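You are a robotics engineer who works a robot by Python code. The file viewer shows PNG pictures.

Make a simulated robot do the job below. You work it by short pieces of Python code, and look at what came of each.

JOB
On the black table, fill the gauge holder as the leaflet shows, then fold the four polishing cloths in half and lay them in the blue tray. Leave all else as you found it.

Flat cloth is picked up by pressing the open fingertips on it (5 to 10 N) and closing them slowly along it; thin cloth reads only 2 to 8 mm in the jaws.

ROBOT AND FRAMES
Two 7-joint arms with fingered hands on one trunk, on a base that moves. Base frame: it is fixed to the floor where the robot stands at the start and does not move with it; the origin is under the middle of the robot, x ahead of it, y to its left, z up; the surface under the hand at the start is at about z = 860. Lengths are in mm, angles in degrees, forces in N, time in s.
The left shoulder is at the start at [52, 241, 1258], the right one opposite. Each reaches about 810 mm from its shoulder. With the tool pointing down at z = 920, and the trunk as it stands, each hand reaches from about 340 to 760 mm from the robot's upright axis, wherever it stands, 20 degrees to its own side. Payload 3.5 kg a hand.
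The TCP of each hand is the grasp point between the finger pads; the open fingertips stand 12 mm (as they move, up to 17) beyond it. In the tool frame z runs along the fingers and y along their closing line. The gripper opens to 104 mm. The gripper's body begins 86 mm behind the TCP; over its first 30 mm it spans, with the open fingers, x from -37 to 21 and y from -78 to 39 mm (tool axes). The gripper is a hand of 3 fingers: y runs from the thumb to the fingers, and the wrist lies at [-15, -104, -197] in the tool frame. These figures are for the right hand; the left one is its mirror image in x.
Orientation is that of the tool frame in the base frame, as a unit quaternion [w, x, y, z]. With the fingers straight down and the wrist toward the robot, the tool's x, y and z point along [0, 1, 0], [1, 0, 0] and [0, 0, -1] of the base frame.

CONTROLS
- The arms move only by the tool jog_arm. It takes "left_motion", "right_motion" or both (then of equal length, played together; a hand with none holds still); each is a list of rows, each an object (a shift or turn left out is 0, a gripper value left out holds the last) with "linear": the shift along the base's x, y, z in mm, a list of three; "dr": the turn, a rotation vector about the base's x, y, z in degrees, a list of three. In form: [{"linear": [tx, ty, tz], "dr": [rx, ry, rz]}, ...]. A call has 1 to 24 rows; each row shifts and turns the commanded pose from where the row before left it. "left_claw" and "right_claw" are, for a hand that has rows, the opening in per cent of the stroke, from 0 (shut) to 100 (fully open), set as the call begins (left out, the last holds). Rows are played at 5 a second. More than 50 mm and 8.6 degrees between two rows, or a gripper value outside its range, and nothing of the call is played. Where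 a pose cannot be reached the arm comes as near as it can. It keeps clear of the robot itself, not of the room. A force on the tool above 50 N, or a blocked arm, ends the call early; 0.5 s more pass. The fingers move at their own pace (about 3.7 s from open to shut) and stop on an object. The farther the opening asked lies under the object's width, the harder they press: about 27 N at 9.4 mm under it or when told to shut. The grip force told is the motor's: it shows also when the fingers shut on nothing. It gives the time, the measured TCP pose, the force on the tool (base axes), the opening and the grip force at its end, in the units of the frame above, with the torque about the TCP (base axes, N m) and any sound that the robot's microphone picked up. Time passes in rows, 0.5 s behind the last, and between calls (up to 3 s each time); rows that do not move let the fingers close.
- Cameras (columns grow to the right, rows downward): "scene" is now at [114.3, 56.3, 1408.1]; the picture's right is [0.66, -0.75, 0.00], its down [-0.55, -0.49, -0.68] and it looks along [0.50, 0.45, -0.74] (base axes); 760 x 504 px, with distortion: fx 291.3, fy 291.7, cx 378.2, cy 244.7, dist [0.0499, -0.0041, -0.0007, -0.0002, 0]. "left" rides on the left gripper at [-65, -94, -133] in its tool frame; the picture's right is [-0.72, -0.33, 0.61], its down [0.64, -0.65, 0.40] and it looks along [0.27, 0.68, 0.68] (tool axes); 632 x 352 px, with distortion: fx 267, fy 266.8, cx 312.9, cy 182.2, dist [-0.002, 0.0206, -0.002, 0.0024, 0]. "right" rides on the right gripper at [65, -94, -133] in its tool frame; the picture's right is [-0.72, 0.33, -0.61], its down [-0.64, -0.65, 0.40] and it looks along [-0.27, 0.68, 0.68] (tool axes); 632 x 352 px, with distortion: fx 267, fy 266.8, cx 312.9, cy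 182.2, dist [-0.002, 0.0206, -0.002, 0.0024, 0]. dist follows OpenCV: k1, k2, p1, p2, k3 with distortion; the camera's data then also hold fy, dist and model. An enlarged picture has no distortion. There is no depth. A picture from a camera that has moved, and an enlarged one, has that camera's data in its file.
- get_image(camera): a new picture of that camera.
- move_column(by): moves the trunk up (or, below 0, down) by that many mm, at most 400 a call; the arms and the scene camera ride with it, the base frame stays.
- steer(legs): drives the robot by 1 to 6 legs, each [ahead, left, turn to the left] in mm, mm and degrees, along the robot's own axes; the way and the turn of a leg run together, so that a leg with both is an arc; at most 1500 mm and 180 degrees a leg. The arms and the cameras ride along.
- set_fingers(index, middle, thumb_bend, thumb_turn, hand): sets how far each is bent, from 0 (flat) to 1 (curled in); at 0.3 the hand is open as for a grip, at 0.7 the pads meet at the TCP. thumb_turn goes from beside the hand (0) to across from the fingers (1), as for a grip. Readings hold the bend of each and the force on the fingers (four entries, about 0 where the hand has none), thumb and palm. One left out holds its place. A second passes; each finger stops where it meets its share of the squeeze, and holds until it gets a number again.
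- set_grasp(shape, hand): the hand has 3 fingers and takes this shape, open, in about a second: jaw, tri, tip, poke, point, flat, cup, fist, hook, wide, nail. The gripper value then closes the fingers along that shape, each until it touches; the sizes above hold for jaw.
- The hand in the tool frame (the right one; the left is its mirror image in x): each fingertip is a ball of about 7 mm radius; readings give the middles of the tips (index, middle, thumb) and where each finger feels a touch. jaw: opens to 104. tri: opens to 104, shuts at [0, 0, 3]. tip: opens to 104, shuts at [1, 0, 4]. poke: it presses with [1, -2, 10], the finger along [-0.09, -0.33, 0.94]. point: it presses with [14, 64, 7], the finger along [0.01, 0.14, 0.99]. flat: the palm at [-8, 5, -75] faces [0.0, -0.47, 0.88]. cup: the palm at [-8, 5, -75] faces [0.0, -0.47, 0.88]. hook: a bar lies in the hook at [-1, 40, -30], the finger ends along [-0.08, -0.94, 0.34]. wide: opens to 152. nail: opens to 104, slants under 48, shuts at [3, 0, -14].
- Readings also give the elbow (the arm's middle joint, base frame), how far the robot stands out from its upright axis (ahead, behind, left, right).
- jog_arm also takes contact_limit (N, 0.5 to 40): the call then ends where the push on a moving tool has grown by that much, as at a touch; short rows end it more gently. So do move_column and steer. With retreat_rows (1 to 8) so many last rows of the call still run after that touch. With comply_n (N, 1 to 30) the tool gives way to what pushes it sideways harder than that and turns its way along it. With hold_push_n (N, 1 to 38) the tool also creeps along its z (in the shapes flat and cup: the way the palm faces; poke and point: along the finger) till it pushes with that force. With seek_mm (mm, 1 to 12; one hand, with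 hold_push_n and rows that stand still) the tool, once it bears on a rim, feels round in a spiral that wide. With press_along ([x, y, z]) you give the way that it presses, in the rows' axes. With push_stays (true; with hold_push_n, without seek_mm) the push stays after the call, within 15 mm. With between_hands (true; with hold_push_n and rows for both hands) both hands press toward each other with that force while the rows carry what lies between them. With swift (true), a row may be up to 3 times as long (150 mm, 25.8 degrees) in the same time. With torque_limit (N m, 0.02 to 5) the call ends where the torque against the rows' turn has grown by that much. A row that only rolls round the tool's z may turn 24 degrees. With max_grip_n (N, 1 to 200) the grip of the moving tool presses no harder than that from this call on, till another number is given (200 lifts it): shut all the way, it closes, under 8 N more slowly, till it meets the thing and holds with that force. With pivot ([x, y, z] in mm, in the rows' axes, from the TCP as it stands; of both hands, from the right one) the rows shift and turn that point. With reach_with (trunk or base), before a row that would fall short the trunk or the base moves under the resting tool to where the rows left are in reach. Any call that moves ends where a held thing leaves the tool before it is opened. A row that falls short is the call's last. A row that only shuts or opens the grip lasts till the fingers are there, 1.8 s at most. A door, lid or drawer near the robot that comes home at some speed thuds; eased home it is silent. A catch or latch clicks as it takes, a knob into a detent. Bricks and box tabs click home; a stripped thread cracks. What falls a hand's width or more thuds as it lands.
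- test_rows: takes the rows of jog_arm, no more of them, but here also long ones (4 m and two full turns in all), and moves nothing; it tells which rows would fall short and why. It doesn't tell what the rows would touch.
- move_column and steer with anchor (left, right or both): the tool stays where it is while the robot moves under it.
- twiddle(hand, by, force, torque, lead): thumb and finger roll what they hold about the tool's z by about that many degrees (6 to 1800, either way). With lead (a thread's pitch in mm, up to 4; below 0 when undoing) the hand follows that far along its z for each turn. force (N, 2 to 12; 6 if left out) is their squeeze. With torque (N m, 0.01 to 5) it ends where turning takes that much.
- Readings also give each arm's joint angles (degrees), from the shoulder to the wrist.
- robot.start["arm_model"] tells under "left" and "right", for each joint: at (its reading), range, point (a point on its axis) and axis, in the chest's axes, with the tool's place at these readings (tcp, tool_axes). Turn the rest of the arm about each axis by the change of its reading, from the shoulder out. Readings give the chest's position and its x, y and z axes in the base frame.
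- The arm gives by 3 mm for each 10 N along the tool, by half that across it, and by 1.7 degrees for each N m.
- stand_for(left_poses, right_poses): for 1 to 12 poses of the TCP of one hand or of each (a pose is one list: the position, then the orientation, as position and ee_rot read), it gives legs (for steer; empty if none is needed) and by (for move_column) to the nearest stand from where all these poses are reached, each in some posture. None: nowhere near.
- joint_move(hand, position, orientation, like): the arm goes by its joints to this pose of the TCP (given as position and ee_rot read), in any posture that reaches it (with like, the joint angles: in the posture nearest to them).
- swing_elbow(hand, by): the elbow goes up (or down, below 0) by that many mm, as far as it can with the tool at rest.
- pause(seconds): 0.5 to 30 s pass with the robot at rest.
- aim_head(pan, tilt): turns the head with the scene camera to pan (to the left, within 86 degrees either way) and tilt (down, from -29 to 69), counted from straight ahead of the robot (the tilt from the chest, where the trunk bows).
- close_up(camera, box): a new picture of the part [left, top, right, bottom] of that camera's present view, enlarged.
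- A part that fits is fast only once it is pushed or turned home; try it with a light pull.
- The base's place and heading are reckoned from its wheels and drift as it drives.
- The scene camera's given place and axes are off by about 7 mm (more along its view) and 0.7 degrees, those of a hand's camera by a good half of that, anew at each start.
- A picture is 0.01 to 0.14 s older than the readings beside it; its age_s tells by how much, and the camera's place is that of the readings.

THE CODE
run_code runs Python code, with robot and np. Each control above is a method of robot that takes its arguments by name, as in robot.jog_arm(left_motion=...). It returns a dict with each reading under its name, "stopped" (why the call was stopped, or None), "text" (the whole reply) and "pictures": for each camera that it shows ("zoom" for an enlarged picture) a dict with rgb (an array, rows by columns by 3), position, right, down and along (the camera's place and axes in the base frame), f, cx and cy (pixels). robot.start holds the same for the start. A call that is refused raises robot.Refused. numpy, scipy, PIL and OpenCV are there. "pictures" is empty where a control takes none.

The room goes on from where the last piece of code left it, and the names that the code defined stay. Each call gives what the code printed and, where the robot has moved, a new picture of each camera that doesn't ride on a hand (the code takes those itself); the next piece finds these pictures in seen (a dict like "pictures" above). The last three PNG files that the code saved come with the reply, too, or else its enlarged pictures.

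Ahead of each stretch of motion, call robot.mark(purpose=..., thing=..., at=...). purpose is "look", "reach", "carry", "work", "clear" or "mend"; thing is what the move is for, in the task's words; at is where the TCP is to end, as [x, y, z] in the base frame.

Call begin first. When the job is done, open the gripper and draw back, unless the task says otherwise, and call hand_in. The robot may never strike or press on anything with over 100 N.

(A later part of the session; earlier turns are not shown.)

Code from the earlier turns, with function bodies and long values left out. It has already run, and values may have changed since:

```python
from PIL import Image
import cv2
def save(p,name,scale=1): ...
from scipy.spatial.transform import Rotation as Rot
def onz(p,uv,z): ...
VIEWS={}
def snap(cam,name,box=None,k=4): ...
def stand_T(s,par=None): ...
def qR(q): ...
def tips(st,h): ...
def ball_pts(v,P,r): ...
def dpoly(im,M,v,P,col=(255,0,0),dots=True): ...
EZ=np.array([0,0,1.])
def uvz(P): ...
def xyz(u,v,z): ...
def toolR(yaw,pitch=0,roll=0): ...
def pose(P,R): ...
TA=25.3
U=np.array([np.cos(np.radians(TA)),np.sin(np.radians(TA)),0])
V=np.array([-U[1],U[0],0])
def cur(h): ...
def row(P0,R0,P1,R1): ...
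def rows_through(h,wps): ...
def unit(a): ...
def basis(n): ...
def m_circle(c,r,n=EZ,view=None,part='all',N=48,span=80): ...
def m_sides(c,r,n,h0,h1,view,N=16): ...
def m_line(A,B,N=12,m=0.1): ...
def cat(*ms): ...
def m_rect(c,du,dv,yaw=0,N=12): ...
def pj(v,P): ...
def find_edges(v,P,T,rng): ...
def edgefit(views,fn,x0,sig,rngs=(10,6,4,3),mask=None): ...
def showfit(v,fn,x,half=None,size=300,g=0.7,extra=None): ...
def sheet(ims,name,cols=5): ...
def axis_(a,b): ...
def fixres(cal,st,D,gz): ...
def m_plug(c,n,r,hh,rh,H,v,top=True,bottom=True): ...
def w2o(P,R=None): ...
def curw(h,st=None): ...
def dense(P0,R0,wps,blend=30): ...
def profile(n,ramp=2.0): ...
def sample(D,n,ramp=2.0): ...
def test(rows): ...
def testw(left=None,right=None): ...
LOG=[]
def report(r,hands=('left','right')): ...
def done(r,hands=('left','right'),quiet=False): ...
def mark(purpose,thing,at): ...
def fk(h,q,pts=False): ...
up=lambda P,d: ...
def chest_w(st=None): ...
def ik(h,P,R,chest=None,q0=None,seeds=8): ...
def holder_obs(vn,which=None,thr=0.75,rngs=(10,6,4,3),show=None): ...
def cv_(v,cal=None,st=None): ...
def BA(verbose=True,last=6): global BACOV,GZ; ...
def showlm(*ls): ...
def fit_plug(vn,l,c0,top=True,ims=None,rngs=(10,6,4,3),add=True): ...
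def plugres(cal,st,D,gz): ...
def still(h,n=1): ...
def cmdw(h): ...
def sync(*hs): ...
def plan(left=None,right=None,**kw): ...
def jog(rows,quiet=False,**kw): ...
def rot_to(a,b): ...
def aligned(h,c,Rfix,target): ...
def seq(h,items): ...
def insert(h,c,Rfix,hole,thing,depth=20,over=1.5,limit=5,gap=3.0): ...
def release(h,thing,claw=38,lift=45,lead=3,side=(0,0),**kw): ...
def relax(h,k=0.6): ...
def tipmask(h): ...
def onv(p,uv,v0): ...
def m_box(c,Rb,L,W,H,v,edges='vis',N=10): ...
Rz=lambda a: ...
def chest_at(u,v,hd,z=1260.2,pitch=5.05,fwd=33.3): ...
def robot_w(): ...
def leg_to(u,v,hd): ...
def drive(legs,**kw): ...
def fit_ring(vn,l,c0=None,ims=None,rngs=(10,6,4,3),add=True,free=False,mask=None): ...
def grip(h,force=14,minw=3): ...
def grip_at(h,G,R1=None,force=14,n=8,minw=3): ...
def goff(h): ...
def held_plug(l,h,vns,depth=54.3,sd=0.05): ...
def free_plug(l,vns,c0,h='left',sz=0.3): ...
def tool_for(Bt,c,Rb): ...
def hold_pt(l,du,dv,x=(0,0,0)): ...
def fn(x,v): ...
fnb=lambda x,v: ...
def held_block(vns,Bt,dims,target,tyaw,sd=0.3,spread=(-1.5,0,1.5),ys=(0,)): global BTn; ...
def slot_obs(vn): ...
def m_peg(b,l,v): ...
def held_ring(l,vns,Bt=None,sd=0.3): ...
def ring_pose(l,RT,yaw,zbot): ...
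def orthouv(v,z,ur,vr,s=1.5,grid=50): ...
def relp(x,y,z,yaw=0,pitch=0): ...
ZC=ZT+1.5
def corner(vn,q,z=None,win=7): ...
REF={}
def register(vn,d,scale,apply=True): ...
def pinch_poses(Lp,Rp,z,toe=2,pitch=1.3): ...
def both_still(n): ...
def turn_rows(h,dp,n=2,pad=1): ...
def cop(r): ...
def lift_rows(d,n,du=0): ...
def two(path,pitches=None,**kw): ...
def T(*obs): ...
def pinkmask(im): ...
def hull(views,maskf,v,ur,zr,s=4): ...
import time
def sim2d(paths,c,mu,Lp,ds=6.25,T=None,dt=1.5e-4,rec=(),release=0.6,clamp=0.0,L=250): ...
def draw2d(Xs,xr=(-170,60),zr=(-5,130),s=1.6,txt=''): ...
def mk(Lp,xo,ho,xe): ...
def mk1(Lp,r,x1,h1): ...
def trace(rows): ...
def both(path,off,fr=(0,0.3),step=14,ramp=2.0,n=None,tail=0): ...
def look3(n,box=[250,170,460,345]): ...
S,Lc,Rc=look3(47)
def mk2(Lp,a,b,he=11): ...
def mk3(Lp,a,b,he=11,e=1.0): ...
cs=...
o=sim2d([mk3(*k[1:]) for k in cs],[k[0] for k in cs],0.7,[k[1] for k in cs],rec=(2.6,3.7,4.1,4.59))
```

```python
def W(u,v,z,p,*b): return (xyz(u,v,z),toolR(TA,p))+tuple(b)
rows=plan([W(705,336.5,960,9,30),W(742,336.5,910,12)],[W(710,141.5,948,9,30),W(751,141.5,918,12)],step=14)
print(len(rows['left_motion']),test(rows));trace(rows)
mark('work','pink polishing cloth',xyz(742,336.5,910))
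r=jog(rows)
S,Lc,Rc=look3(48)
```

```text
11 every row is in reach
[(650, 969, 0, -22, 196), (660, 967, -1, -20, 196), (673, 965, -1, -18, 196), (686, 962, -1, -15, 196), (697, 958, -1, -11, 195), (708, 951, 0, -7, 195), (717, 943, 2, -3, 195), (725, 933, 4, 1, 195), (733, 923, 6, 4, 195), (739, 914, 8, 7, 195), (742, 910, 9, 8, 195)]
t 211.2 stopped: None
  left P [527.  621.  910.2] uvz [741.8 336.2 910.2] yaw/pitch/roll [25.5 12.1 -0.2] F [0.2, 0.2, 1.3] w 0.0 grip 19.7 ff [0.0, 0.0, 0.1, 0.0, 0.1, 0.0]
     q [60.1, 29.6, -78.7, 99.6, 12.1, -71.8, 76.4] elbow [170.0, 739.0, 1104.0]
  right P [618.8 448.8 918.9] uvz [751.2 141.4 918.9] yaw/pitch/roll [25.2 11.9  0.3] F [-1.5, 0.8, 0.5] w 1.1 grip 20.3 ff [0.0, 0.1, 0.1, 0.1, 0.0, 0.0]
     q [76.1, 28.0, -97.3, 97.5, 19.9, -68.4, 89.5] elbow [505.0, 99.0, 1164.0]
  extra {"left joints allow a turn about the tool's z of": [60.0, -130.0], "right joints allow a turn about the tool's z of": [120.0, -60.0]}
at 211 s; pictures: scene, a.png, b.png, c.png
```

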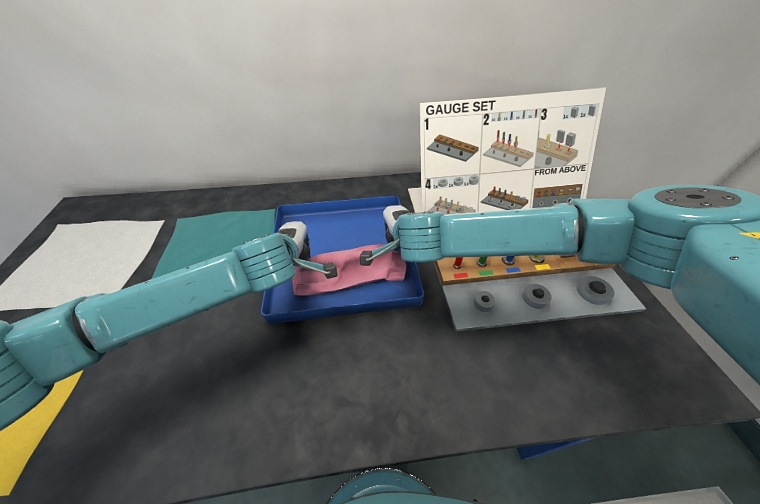

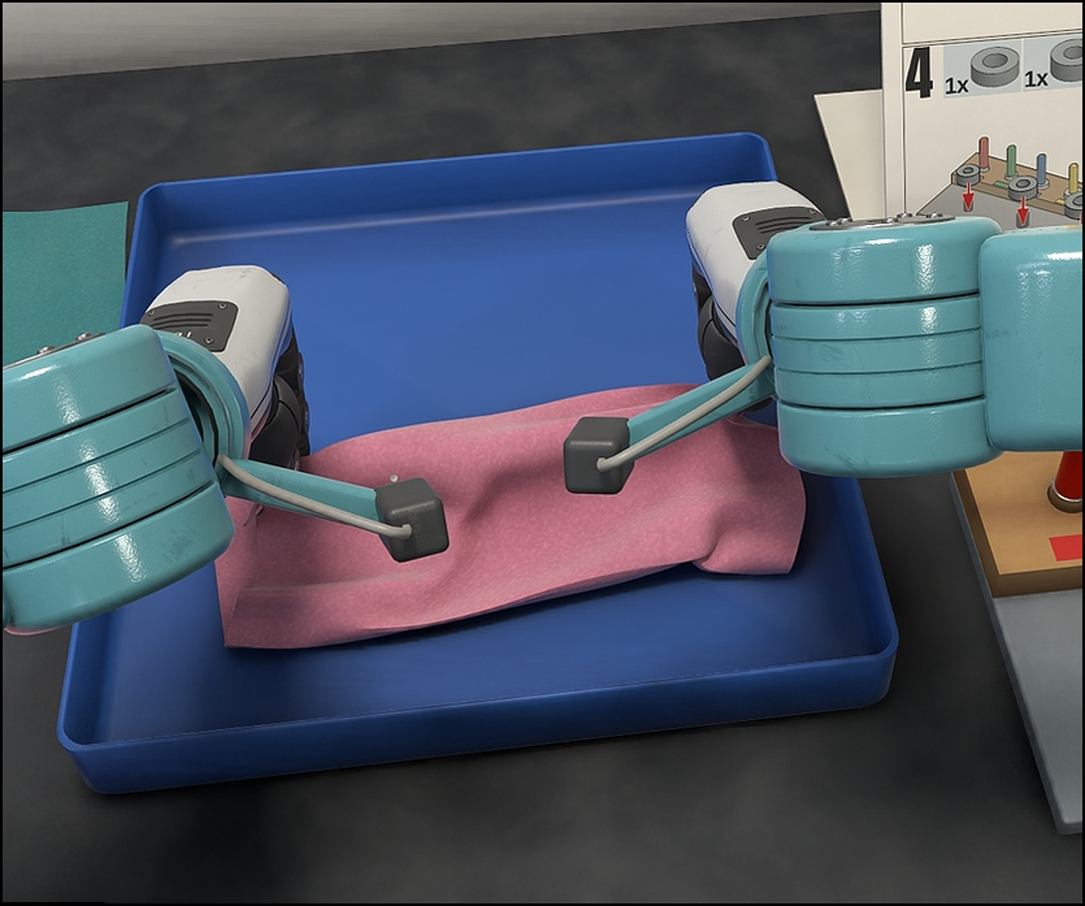

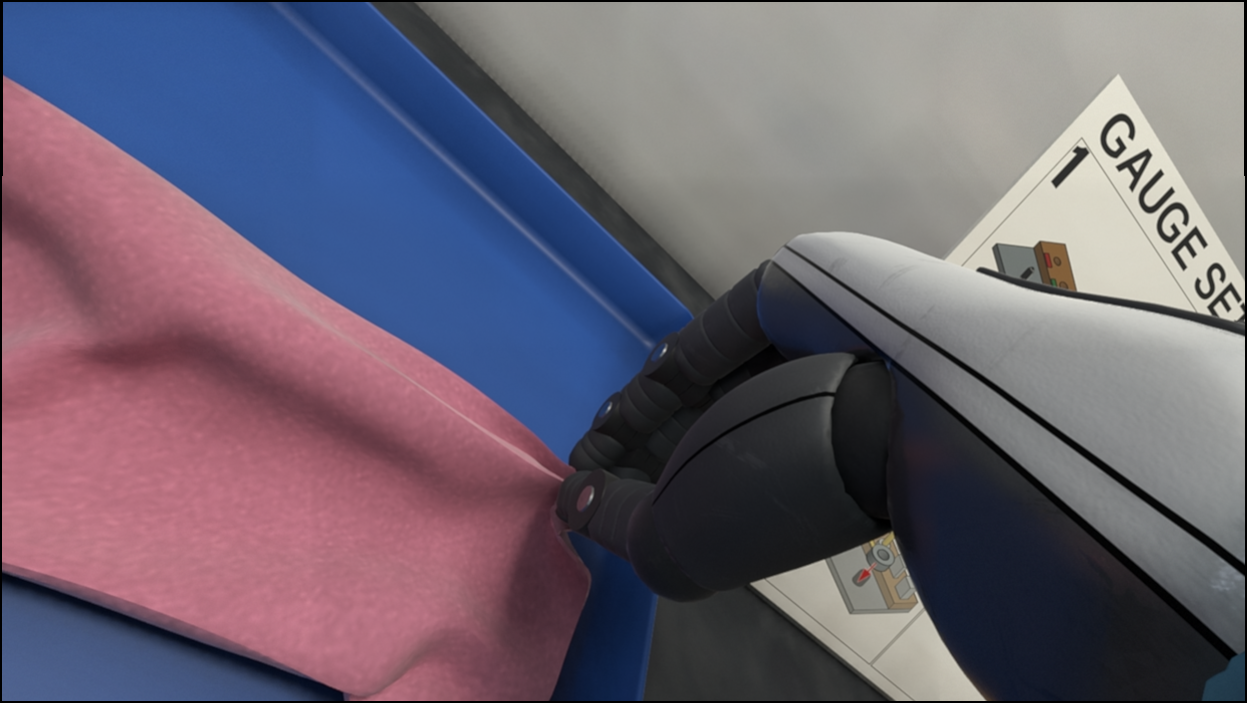

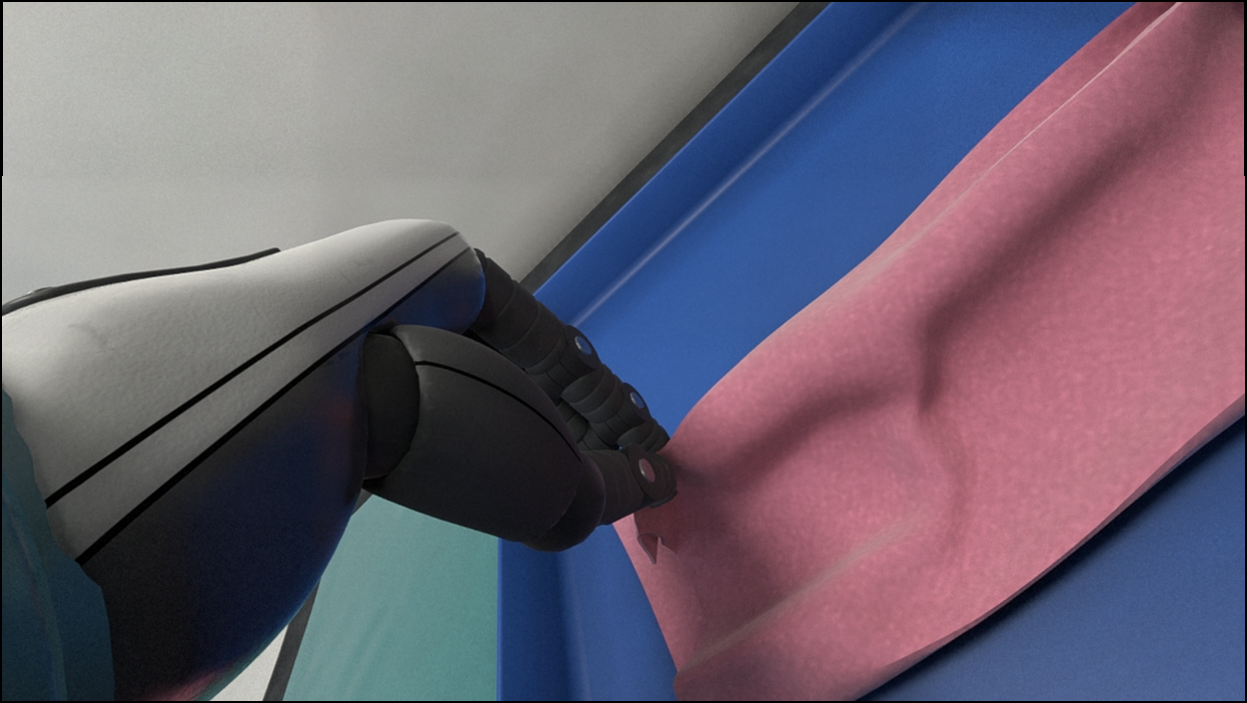

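```python
sheet([orthouv(x,872,(620,830),(90,430),1.6) for x in (S,Lc,Rc)],'a.png',3)
sheet([hull([S,Lc,Rc],pinkmask,v,(690,800),(855,945),3) for v in (330,300,270,240,210,190,170,155)],'b.png',4)
```

```text
at 211 s; pictures: a.png, b.png
```

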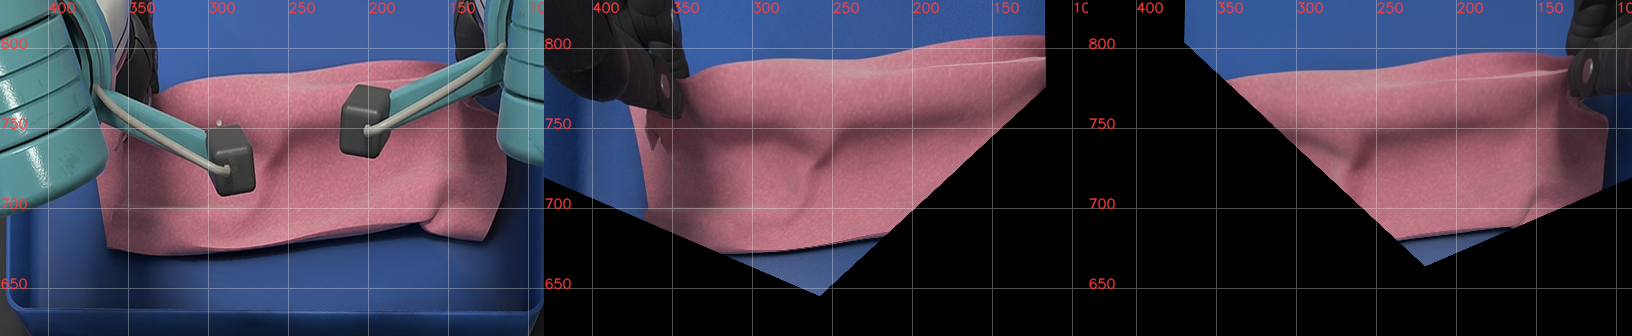

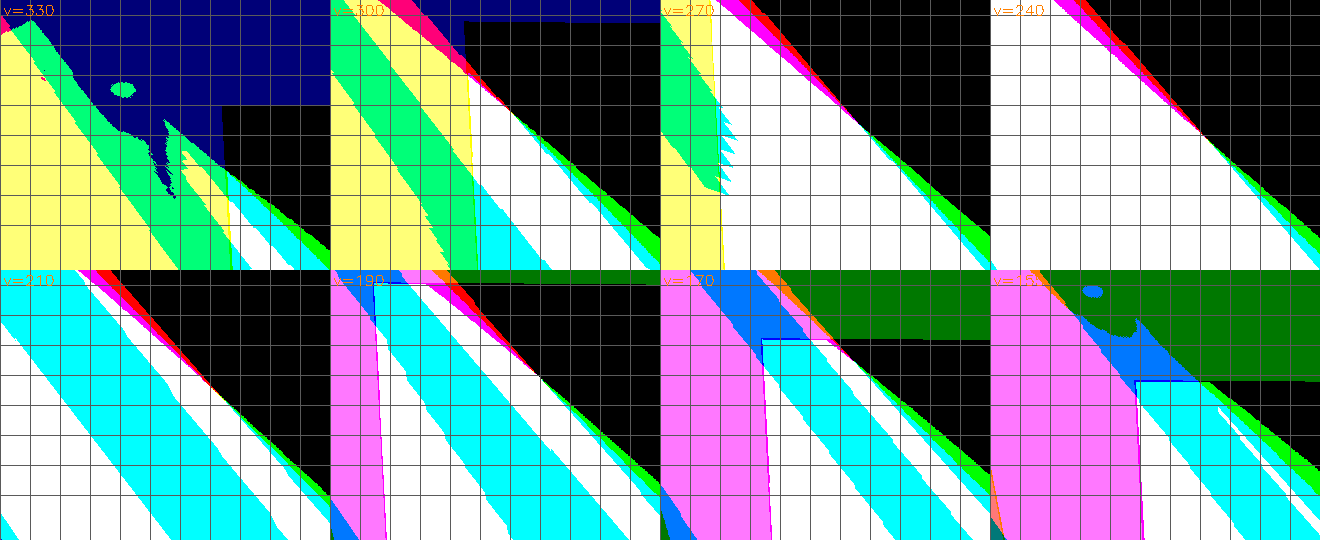

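```python
rows=plan([W(734,337,899,10,6),W(726,338,882,5)],[W(736,141.5,904,10,6),W(722,141.5,882,5)],step=9,ramp=1.5)
print(len(rows['left_motion']),test(rows));trace(rows)
mark('work','pink polishing cloth',xyz(726,338,882))
r=jog(rows)
S,Lc,Rc=look3(49)
```

```text
7 every row is in reach
[(740, 907, 8, 8, 195), (736, 902, 6, 8, 196), (733, 897, 3, 7, 196), (731, 892, 1, 5, 196), (729, 888, -1, 3, 196), (727, 884, -3, 1, 196), (726, 882, -4, 0, 197)]
t 213.2 stopped: None
  left P [512.3 615.7 882.9] uvz [726.3 337.7 882.9] yaw/pitch/roll [25.5  5.4 -0.1] F [-0.2, 0.2, 2.0] w 0.0 grip 20.3 ff [0.1, 0.1, 0.1, 0.0, 0.0, 0.0]
     q [59.0, 28.8, -78.4, 96.7, 18.1, -71.4, 73.6] elbow [170.0, 735.0, 1100.0]
  right P [592.9 436.4 882.8] uvz [722.5 141.1 882.8] yaw/pitch/roll [25.1  5.3 -0.2] F [-0.1, 0.2, 1.2] w 1.1 grip 20.1 ff [0.1, 0.1, 0.0, 0.0, 0.0, 0.0]
     q [74.2, 27.4, -98.9, 96.7, 24.4, -67.9, 88.9] elbow [502.0, 100.0, 1154.0]
  extra {"left joints allow a turn about the tool's z of": [60.0, -110.0], "right joints allow a turn about the tool's z of": [110.0, -50.0]}
at 213 s; pictures: scene, a.png, b.png, c.png
```

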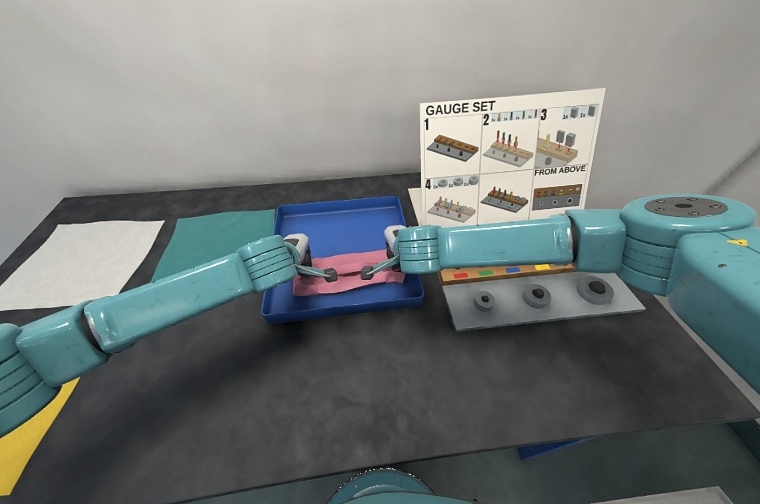

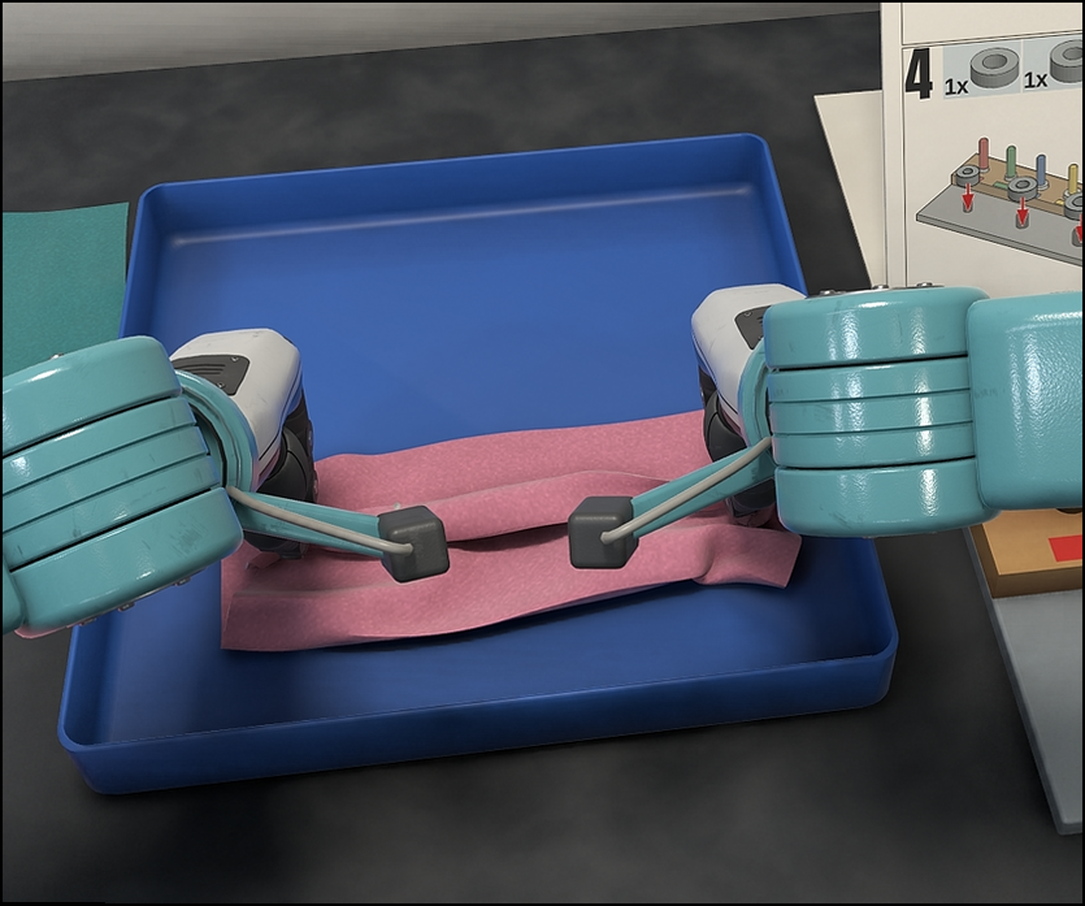

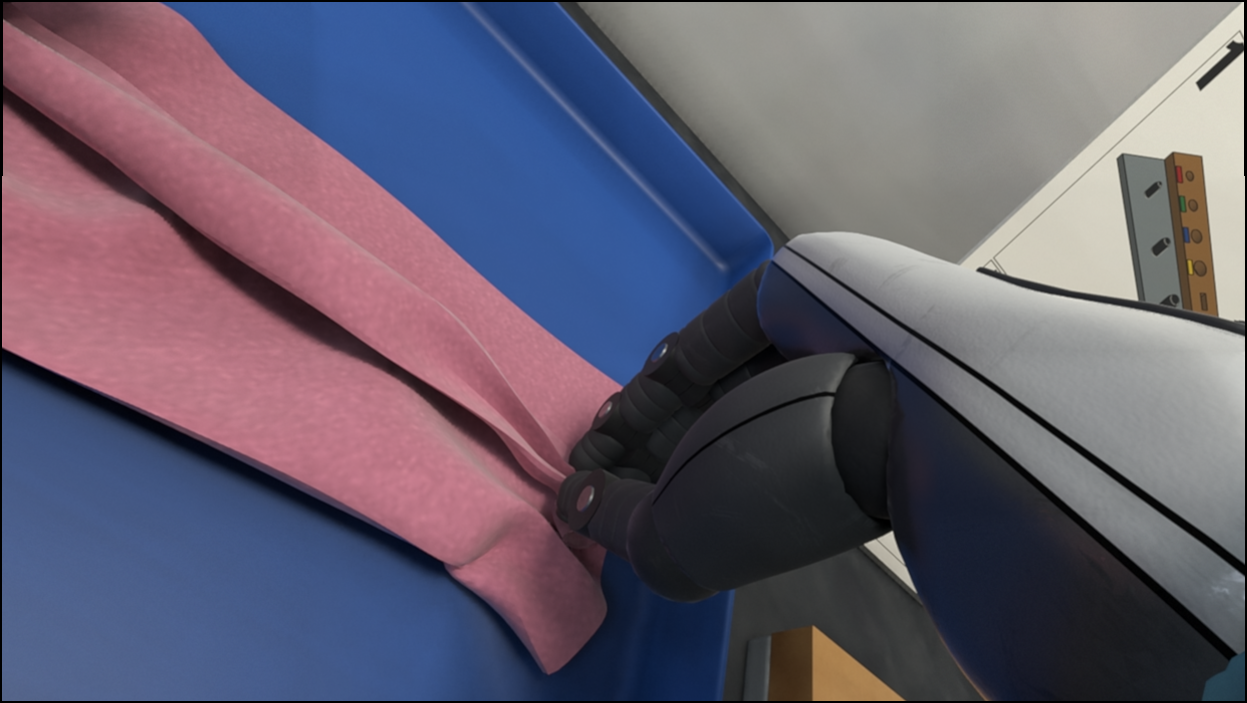

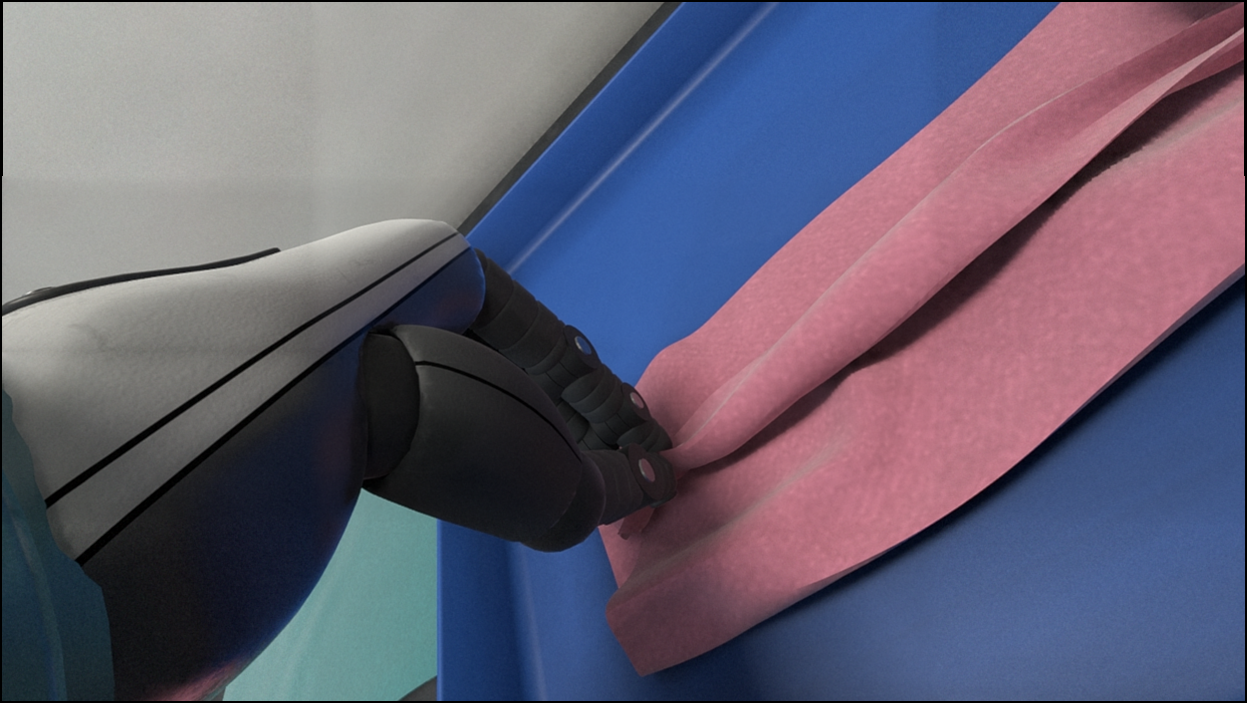

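```python
snap('scene','s50',[285,240,410,300],6);save(cv_('s50'),'a.png',2)
snap('right','r50',[0,0,330,300],5);im=cv_('r50')['rgb'];
def enh(im):
    g=im.astype(np.float32);b=cv2.GaussianBlur(g,(0,0),25);return np.clip(128+(cv2.GaussianBlur(g,(0,0),1.5)-b)*2.5+(b-128)*0.7,0,255).astype(np.uint8)
Image.fromarray(enh(im)).resize((im.shape[1]*3//4,im.shape[0]*3//4)).save('b.png')
snap('left','l50',[290,0,632,300],5);im=cv_('l50')['rgb']
Image.fromarray(enh(im)).resize((im.shape[1]*3//4,im.shape[0]*3//4)).save('c.png')
```

```text
at 213 s; pictures: a.png, b.png, c.png
```

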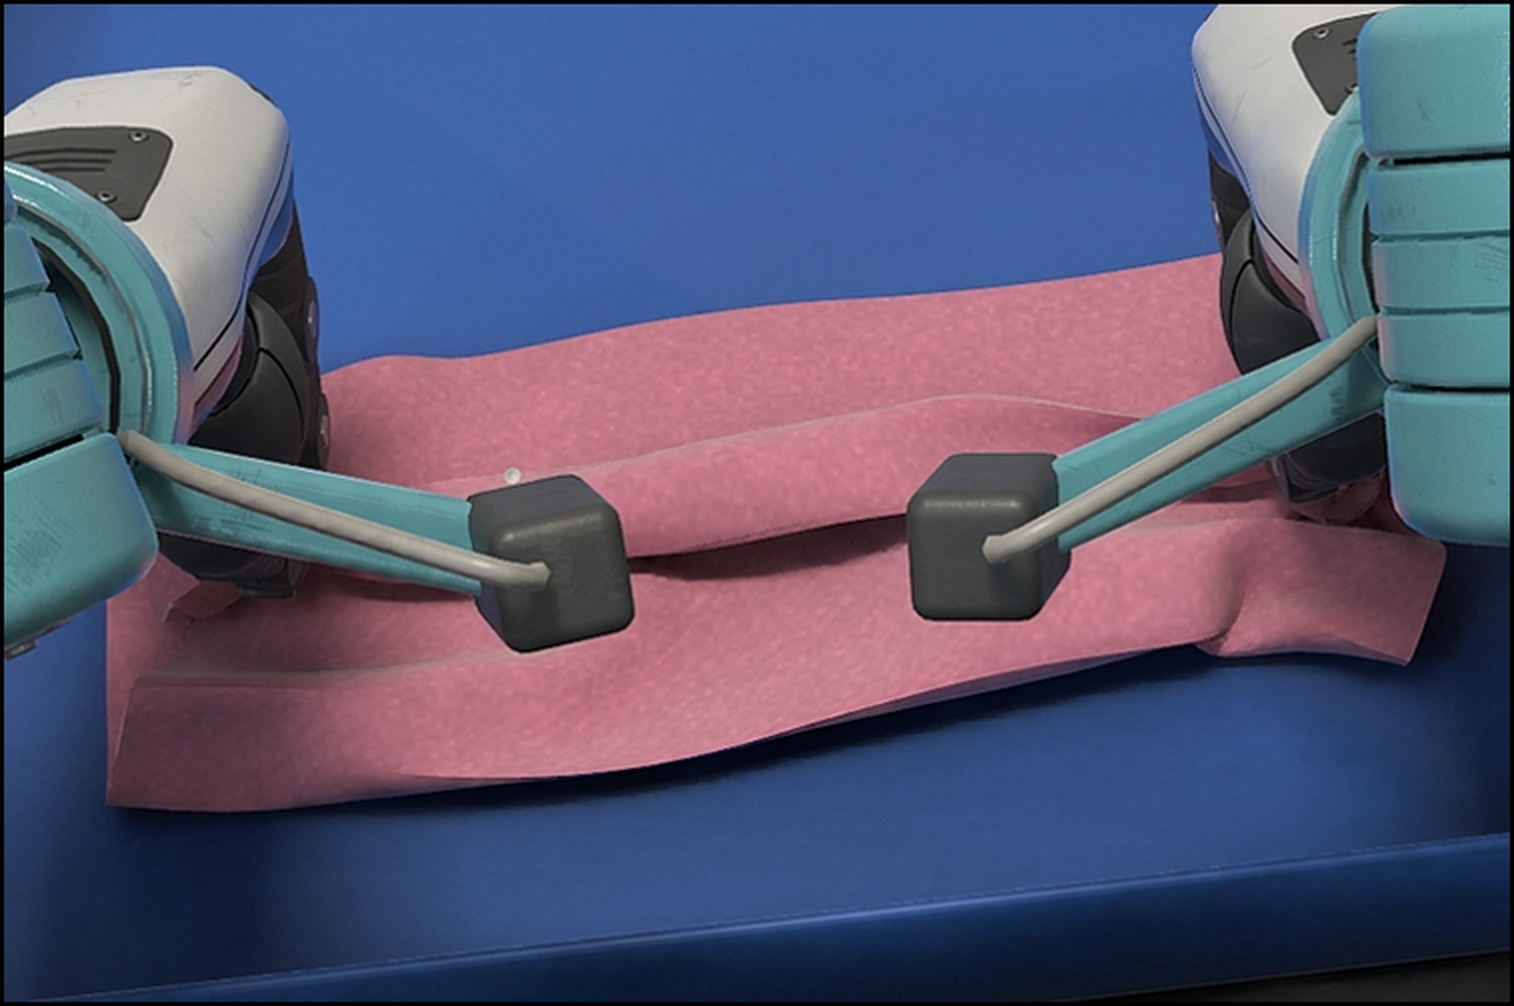

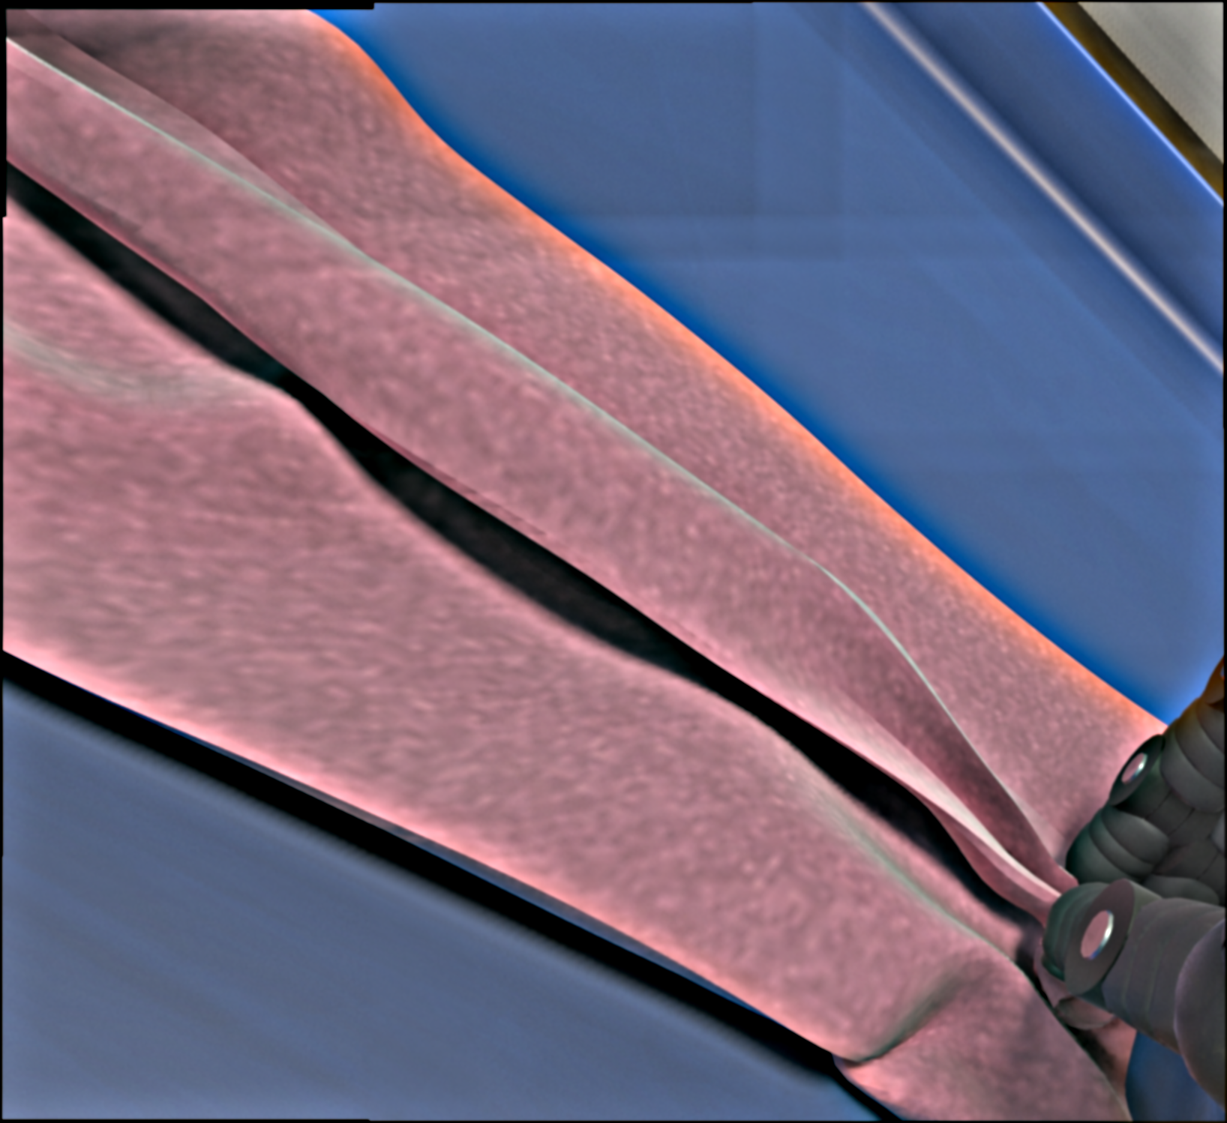

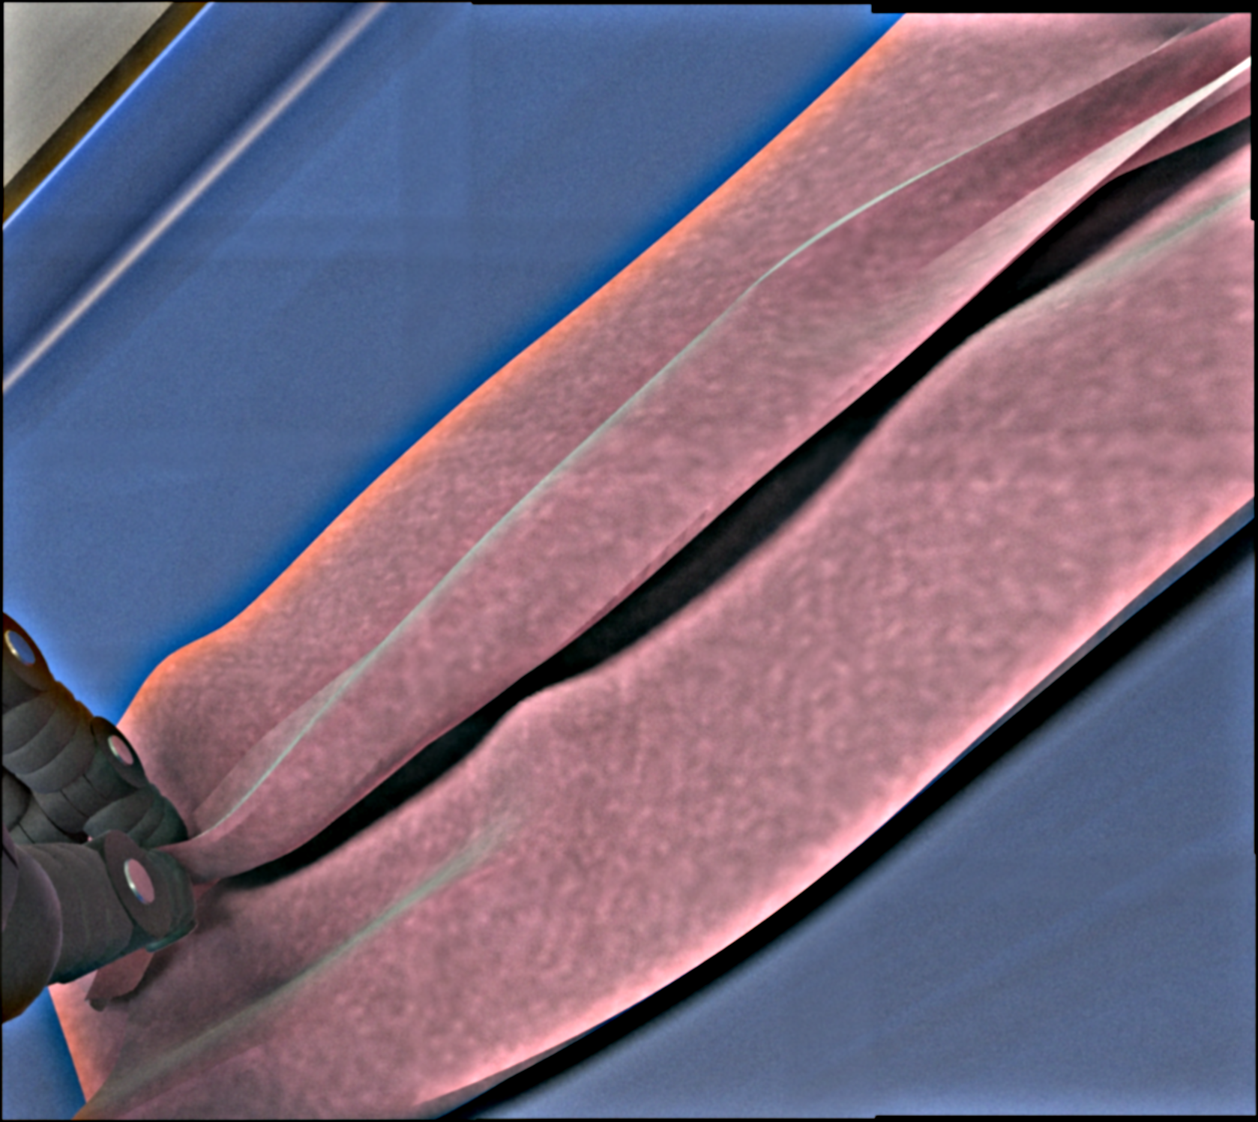

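```python
def sweep(views,ur,vr,zr,s=3,win=4.0,dz=0.5,hp=2.0,lp=0.45):
    us=np.arange(ur[1],ur[0],-1/s);vs_=np.arange(vr[1],vr[0],-1/s);A,B=np.meshgrid(us,vs_,indexing='ij')
    G=[cv2.cvtColor(w['rgb'],cv2.COLOR_RGB2GRAY).astype(np.float32) for w in views];zs=np.arange(zr[0],zr[1],dz);C=[]
    P0=A[...,None]*U+B[...,None]*V
    for z in zs:
        I=[];M=[]
        for w,g in zip(views,G):
            q=pj(w,P0+z*EZ).astype(np.float32);im=cv2.remap(g,q[...,0],q[...,1],cv2.INTER_LINEAR)
            M.append(cv2.erode((im>3).astype(np.uint8),np.ones((9,9)))>0)
            im=cv2.GaussianBlur(im,(0,0),lp*s)-cv2.GaussianBlur(im,(0,0),hp*s)
            im=im/np.sqrt(cv2.GaussianBlur(im*im,(0,0),2*s)+0.05);I.append(im)
        c=0;n=0
        for i in range(len(I)):
            for j in range(i):
                m=M[i]&M[j];c=c+m*cv2.GaussianBlur(I[i]*I[j],(0,0),(win*s),sigmaY=win*s*0.5);n=n+m
        C.append(c/np.maximum(n,1))
    C=np.array(C);return us,vs_,zs,C
def show_h(us,vs_,zs,C,thr=0.25,z0=862,z1=902,grid=25):
    Z=zs[C.argmax(0)];q=C.max(0);im=cv2.applyColorMap(np.clip((Z-z0)/(z1-z0)*255,0,255).astype(np.uint8),cv2.COLORMAP_TURBO)[...,::-1].copy();im[q<thr]=0
    s=1/abs(us[1]-us[0])
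    for x in np.arange(np.ceil(us[-1]/grid)*grid,us[0],grid): r_=int((us[0]-x)*s);im[r_,::3]=255;cv2.putText(im,str(int(x)),(0,r_),0,0.4,(255,255,255),1)
    for y in np.arange(np.ceil(vs_[-1]/grid)*grid,vs_[0],grid): c_=int((vs_[0]-y)*s);im[::3,c_]=255;cv2.putText(im,str(int(y)),(c_,10),0,0.4,(255,255,255),1)
    return im
def show_sec(us,vs_,zs,C,vl,w=8):
    out=[]
    for v in vl:
        m=np.abs(vs_-v)<w;c=C[:,::-1][:,:,m].mean(2)[::-1];s=1/abs(us[1]-us[0])
        im=cv2.resize(np.clip(c*400,0,255).astype(np.uint8),(int(len(us)*4/s),int(len(zs)*(zs[1]-zs[0])*4)));im=np.dstack([im]*3)
        for x in np.arange(np.ceil(us[-1]/10)*10,us[0],10):
            im[::4,int((x-us[-1])*4)]=(255,80,80)
            if x%20==0: cv2.putText(im,str(int(x)),(int((x-us[-1])*4),10),0,0.35,(255,255,0),1)
        for z in np.arange(np.ceil(zs[0]/10)*10,zs[-1],10): im[int((zs[-1]-z)*4),::4]=(255,80,80);cv2.putText(im,str(int(z)),(0,int((zs[-1]-z)*4)),0,0.35,(255,255,0),1)
        cv2.putText(im,'v=%d'%v,(30,25),0,0.5,(0,255,0),1);out.append(im)
    return out
t0=time.time();SW=sweep([cv_('l50'),cv_('r50'),cv_('s50')],(655,790),(120,380),(860,905));print(time.time()-t0)
Image.fromarray(show_h(*SW,thr=0.2)).save('a.png');sheet(show_sec(*SW,[310,285,260,235,210,185]),'b.png',2)
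```

```text
13.886377334594727
at 213 s; pictures: a.png, b.png
```

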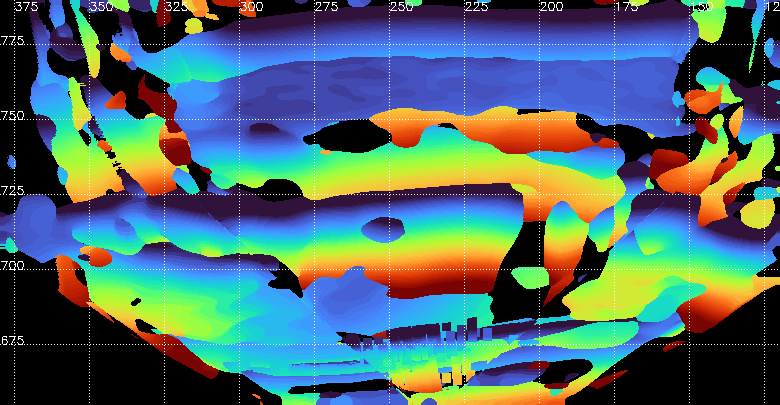

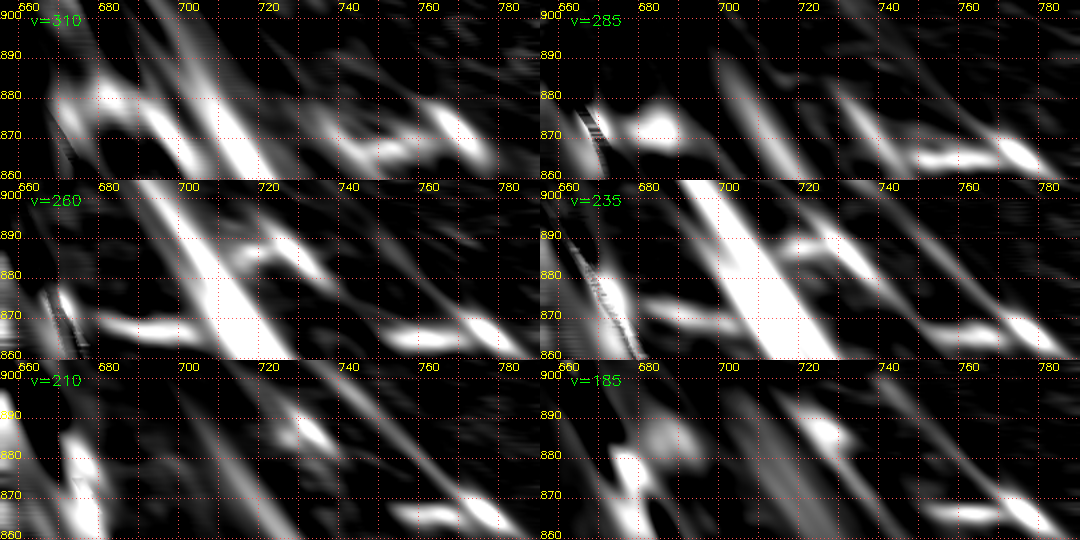

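```python
for k,v in VIEWS.items():
    st=v.get('state',{})
    if st.get('t',0)>150: print(k,st.get('t'),v['rgb'].shape,st.get('left_width'),st.get('right_width'),st['left_position'][2],st['right_position'][2])
for r_ in LOG:
    if r_.get('t',0)>150 and r_['t']<194:
        o=[]
        for h in('left','right'):
            R=qR(r_[h+'_ee_rot']);F=R.T@np.array(r_[h+'_wrist_force']);Tq=R.T@np.array(r_[h+'_wrist_torque']);e=Rot.from_matrix(R@toolR(0).T).as_euler('ZYX',degrees=True)
            o.append('%s z%.1f p%.1f w%.0f F%s cop%s'%(h[0],r_[h+'_position'][2],-e[1],r_[h+'_width'],F.round(1).tolist(),np.round([-Tq[1]/F[2]*1000,Tq[0]/F[2]*1000]).tolist() if abs(F[2])>2 else ''))
        print(r_['t'],o)
```

```text
s34 156.7 (693, 1299, 3) 51.1 52.7 984.6 984.7
s35 161.1 (1377, 2482, 3) 51.1 52.6 984.4 985.0
s36 170.5 (843, 1043, 3) 0.0 4.1 871.5 870.4
l37 174.7 (703, 1247, 3) 0.0 3.8 1040.4 1040.7
r37 174.7 (703, 1247, 3) 0.0 3.8 1040.4 1040.7
s37 174.7 (833, 992, 3) 0.0 3.8 1040.4 1040.7
s38 180.0 (713, 991, 3) 0.0 3.8 878.8 879.0
s39 182.9 (889, 1239, 3) 25.9 29.3 925.4 926.2
l39 182.9 (703, 1247, 3) 25.9 29.3 925.4 926.2
r39 182.9 (703, 1247, 3) 25.9 29.3 925.4 926.2
s40 186.5 (889, 1239, 3) 25.9 18.2 925.4 924.6
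r40 186.5 (703, 1247, 3) 25.9 18.2 925.4 924.6
s41 189.7 (1266, 1578, 3) 35.6 35.1 872.3 872.2
r41 189.7 (703, 1247, 3) 35.6 35.1 872.3 872.2
l41 189.7 (703, 1247, 3) 35.6 35.1 872.3 872.2
r42 193.3 (922, 1123, 3) 1.6 1.4 871.4 872.2
l42 193.3 (922, 1125, 3) 1.6 1.4 871.4 872.2
s43 195.0 (890, 1191, 3) 0.0 1.3 921.0 921.6
r43 195.0 (703, 1247, 3) 0.0 1.3 921.0 921.6
l43 195.0 (703, 1247, 3) 0.0 1.3 921.0 921.6
s44 199.3 (992, 1071, 3) 0.0 1.1 1165.3 1160.9
r44 199.3 (703, 1247, 3) 0.0 1.1 1165.3 1160.9
l44 199.3 (703, 1247, 3) 0.0 1.1 1165.3 1160.9
s45 199.3 (502, 755, 3) 0.0 1.1 1165.3 1160.9
r45 199.3 (703, 1247, 3) 0.0 1.1 1165.3 1160.9
l45 199.3 (703, 1247, 3) 0.0 1.1 1165.3 1160.9
s46 202.5 (626, 1630, 3) 0.0 1.1 1164.8 1160.7
r47 208.2 (703, 1247, 3) 0.0 1.1 970.0 947.3
l47 208.2 (703, 1247, 3) 0.0 1.1 970.0 947.3
s47 208.2 (697, 835, 3) 0.0 1.1 970.0 947.3
r48 211.2 (703, 1247, 3) 0.0 1.1 910.2 918.9
l48 211.2 (703, 1247, 3) 0.0 1.1 910.2 918.9
s48 211.2 (697, 835, 3) 0.0 1.1 910.2 918.9
r49 213.2 (703, 1247, 3) 0.0 1.1 882.9 882.8
l49 213.2 (703, 1247, 3) 0.0 1.1 882.9 882.8
s49 213.2 (697, 835, 3) 0.0 1.1 882.9 882.8
s50 213.2 (503, 757, 3) 0.0 1.1 882.9 882.8
r50 213.2 (1498, 1636, 3) 0.0 1.1 882.9 882.8
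l50 213.2 (1497, 1678, 3) 0.0 1.1 882.9 882.8
152.2 ['l z888.2 p1.3 w28 F[-0.4, -0.4, -2.0] cop[45.0, -47.0]', 'r z1030.3 p-0.1 w104 F[0.3, -0.1, -0.2] cop']
155.0 ['l z947.7 p1.3 w51 F[-0.3, 0.5, 0.0] cop', 'r z1030.3 p-0.0 w104 F[0.1, -0.0, -0.2] cop']
156.7 ['l z984.6 p1.5 w51 F[-0.3, 0.3, 0.1] cop', 'r z984.7 p1.1 w53 F[0.1, -0.1, -0.2] cop']
159.5 ['l z984.4 p1.4 w51 F[0.5, 0.2, -0.3] cop', 'r z985.2 p1.1 w53 F[0.7, -0.2, -0.1] cop']
161.1 ['l z984.4 p1.4 w51 F[0.1, 0.5, 0.0] cop', 'r z985.0 p1.1 w53 F[0.5, -0.3, 0.1] cop']
162.8 ['l z876.9 p1.3 w51 F[-0.1, 0.4, -0.7] cop', 'r z876.5 p1.1 w53 F[0.4, -0.3, -0.2] cop']
163.9 ['l z872.4 p1.2 w52 F[-0.2, -0.6, -8.6] cop[18.0, -38.0]', 'r z872.7 p1.0 w52 F[0.1, -0.0, -8.7] cop[-8.0, -39.0]']
165.0 ['l z872.5 p-0.1 w52 F[-1.1, -0.4, -7.4] cop[17.0, 30.0]', 'r z872.3 p-0.1 w52 F[0.7, -0.8, -5.1] cop[6.0, 58.0]']
165.9 ['l z872.2 p0.6 w52 F[0.2, -0.6, -8.7] cop[7.0, -15.0]', 'r z872.1 p0.3 w52 F[0.5, -0.8, -7.9] cop[-1.0, -3.0]']
170.5 ['l z871.5 p0.9 w0 F[0.7, 2.7, -8.4] cop[-1.0, 7.0]', 'r z870.4 p0.6 w4 F[2.7, 0.6, -5.6] cop[-6.0, -0.0]']
171.9 ['l z895.1 p0.4 w0 F[-0.2, -0.2, 0.4] cop', 'r z894.6 p0.4 w4 F[0.1, 0.0, 0.1] cop']
174.7 ['l z1040.4 p0.4 w0 F[-0.9, 0.0, -0.1] cop', 'r z1040.7 p0.5 w4 F[0.3, 0.6, 0.5] cop']
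180.0 ['l z878.8 p0.3 w0 F[-0.6, 1.3, -0.3] cop', 'r z879.0 p0.4 w4 F[0.6, -0.1, 0.2] cop']
182.9 ['l z925.4 p0.3 w26 F[-0.4, -0.1, 0.3] cop', 'r z926.2 p0.4 w29 F[0.4, -0.5, 0.8] cop']
184.2 ['l z925.4 p0.4 w26 F[-0.5, 0.2, 0.3] cop', 'r z886.8 p0.5 w29 F[-0.1, -0.4, -0.2] cop']
185.2 ['l z925.5 p0.4 w26 F[-0.6, -0.0, 0.4] cop', 'r z886.8 p0.5 w18 F[0.2, -0.1, -0.3] cop']
186.5 ['l z925.4 p0.4 w26 F[-0.6, 0.1, 0.4] cop', 'r z924.6 p0.4 w18 F[1.0, -0.0, 0.2] cop']
188.3 ['l z876.8 p0.4 w31 F[-0.7, -0.2, -0.5] cop', 'r z876.9 p0.5 w33 F[0.2, 0.3, -0.3] cop']
189.7 ['l z872.3 p0.7 w36 F[0.3, -0.4, -7.0] cop[19.0, 0.0]', 'r z872.2 p0.6 w35 F[-1.0, -0.5, -7.9] cop[-11.0, -8.0]']
193.3 ['l z871.4 p0.8 w2 F[-2.9, 1.9, -7.2] cop[4.0, -5.0]', 'r z872.2 p0.7 w1 F[-1.9, 1.2, -7.1] cop[-3.0, 11.0]']
at 213 s; pictures: none, as the robot has not moved
```

```python
save(cv_('s36'),'a.png',1.2);save(cv_('s37'),'b.png',1.2)
sheet([orthouv('s35',ZC,(380,720),(380,730),1.7,25),orthouv('s36',ZC,(380,720),(380,730),1.7,25)],'c.png',2)
for n in('s36',):
    st=VIEWS[n]['state'];Rs,ts=stand_T(VIEWS[n]['stand'])
    for h in('left','right'): print(uvz(Rs@np.array(st[h+'_position'])+ts))
print({k:uvz(v).round(0).tolist() for k,v in REF.items()})
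```

```text
[552.1 651.9 871.5]
[535.4 458.  870.4]
{'wBL': [981.0, 964.0, 862.0], 'wBR': [962.0, 712.0, 862.0], 'tBL': [964.0, 682.0, 862.0], 'tFL': [711.0, 677.0, 862.0], 'pBL': [677.0, 671.0, 862.0], 'wFR': [711.0, 730.0, 862.0], 'yBR': [671.0, 722.0, 862.0], 'yBL': [671.0, 974.0, 862.0], 'wFL': [725.0, 977.0, 862.0], 'pFR': [406.0, 445.0, 862.0], 'pFL': [426.0, 693.0, 862.0], 'tBR': [970.0, 433.0, 862.0], 'tFR': [719.0, 428.0, 862.0], 'foot': [1007.0, 51.0, 863.0], 'tabBL': [1093.0, 1006.0, 861.0]}
at 213 s; pictures: a.png, b.png, c.png
```

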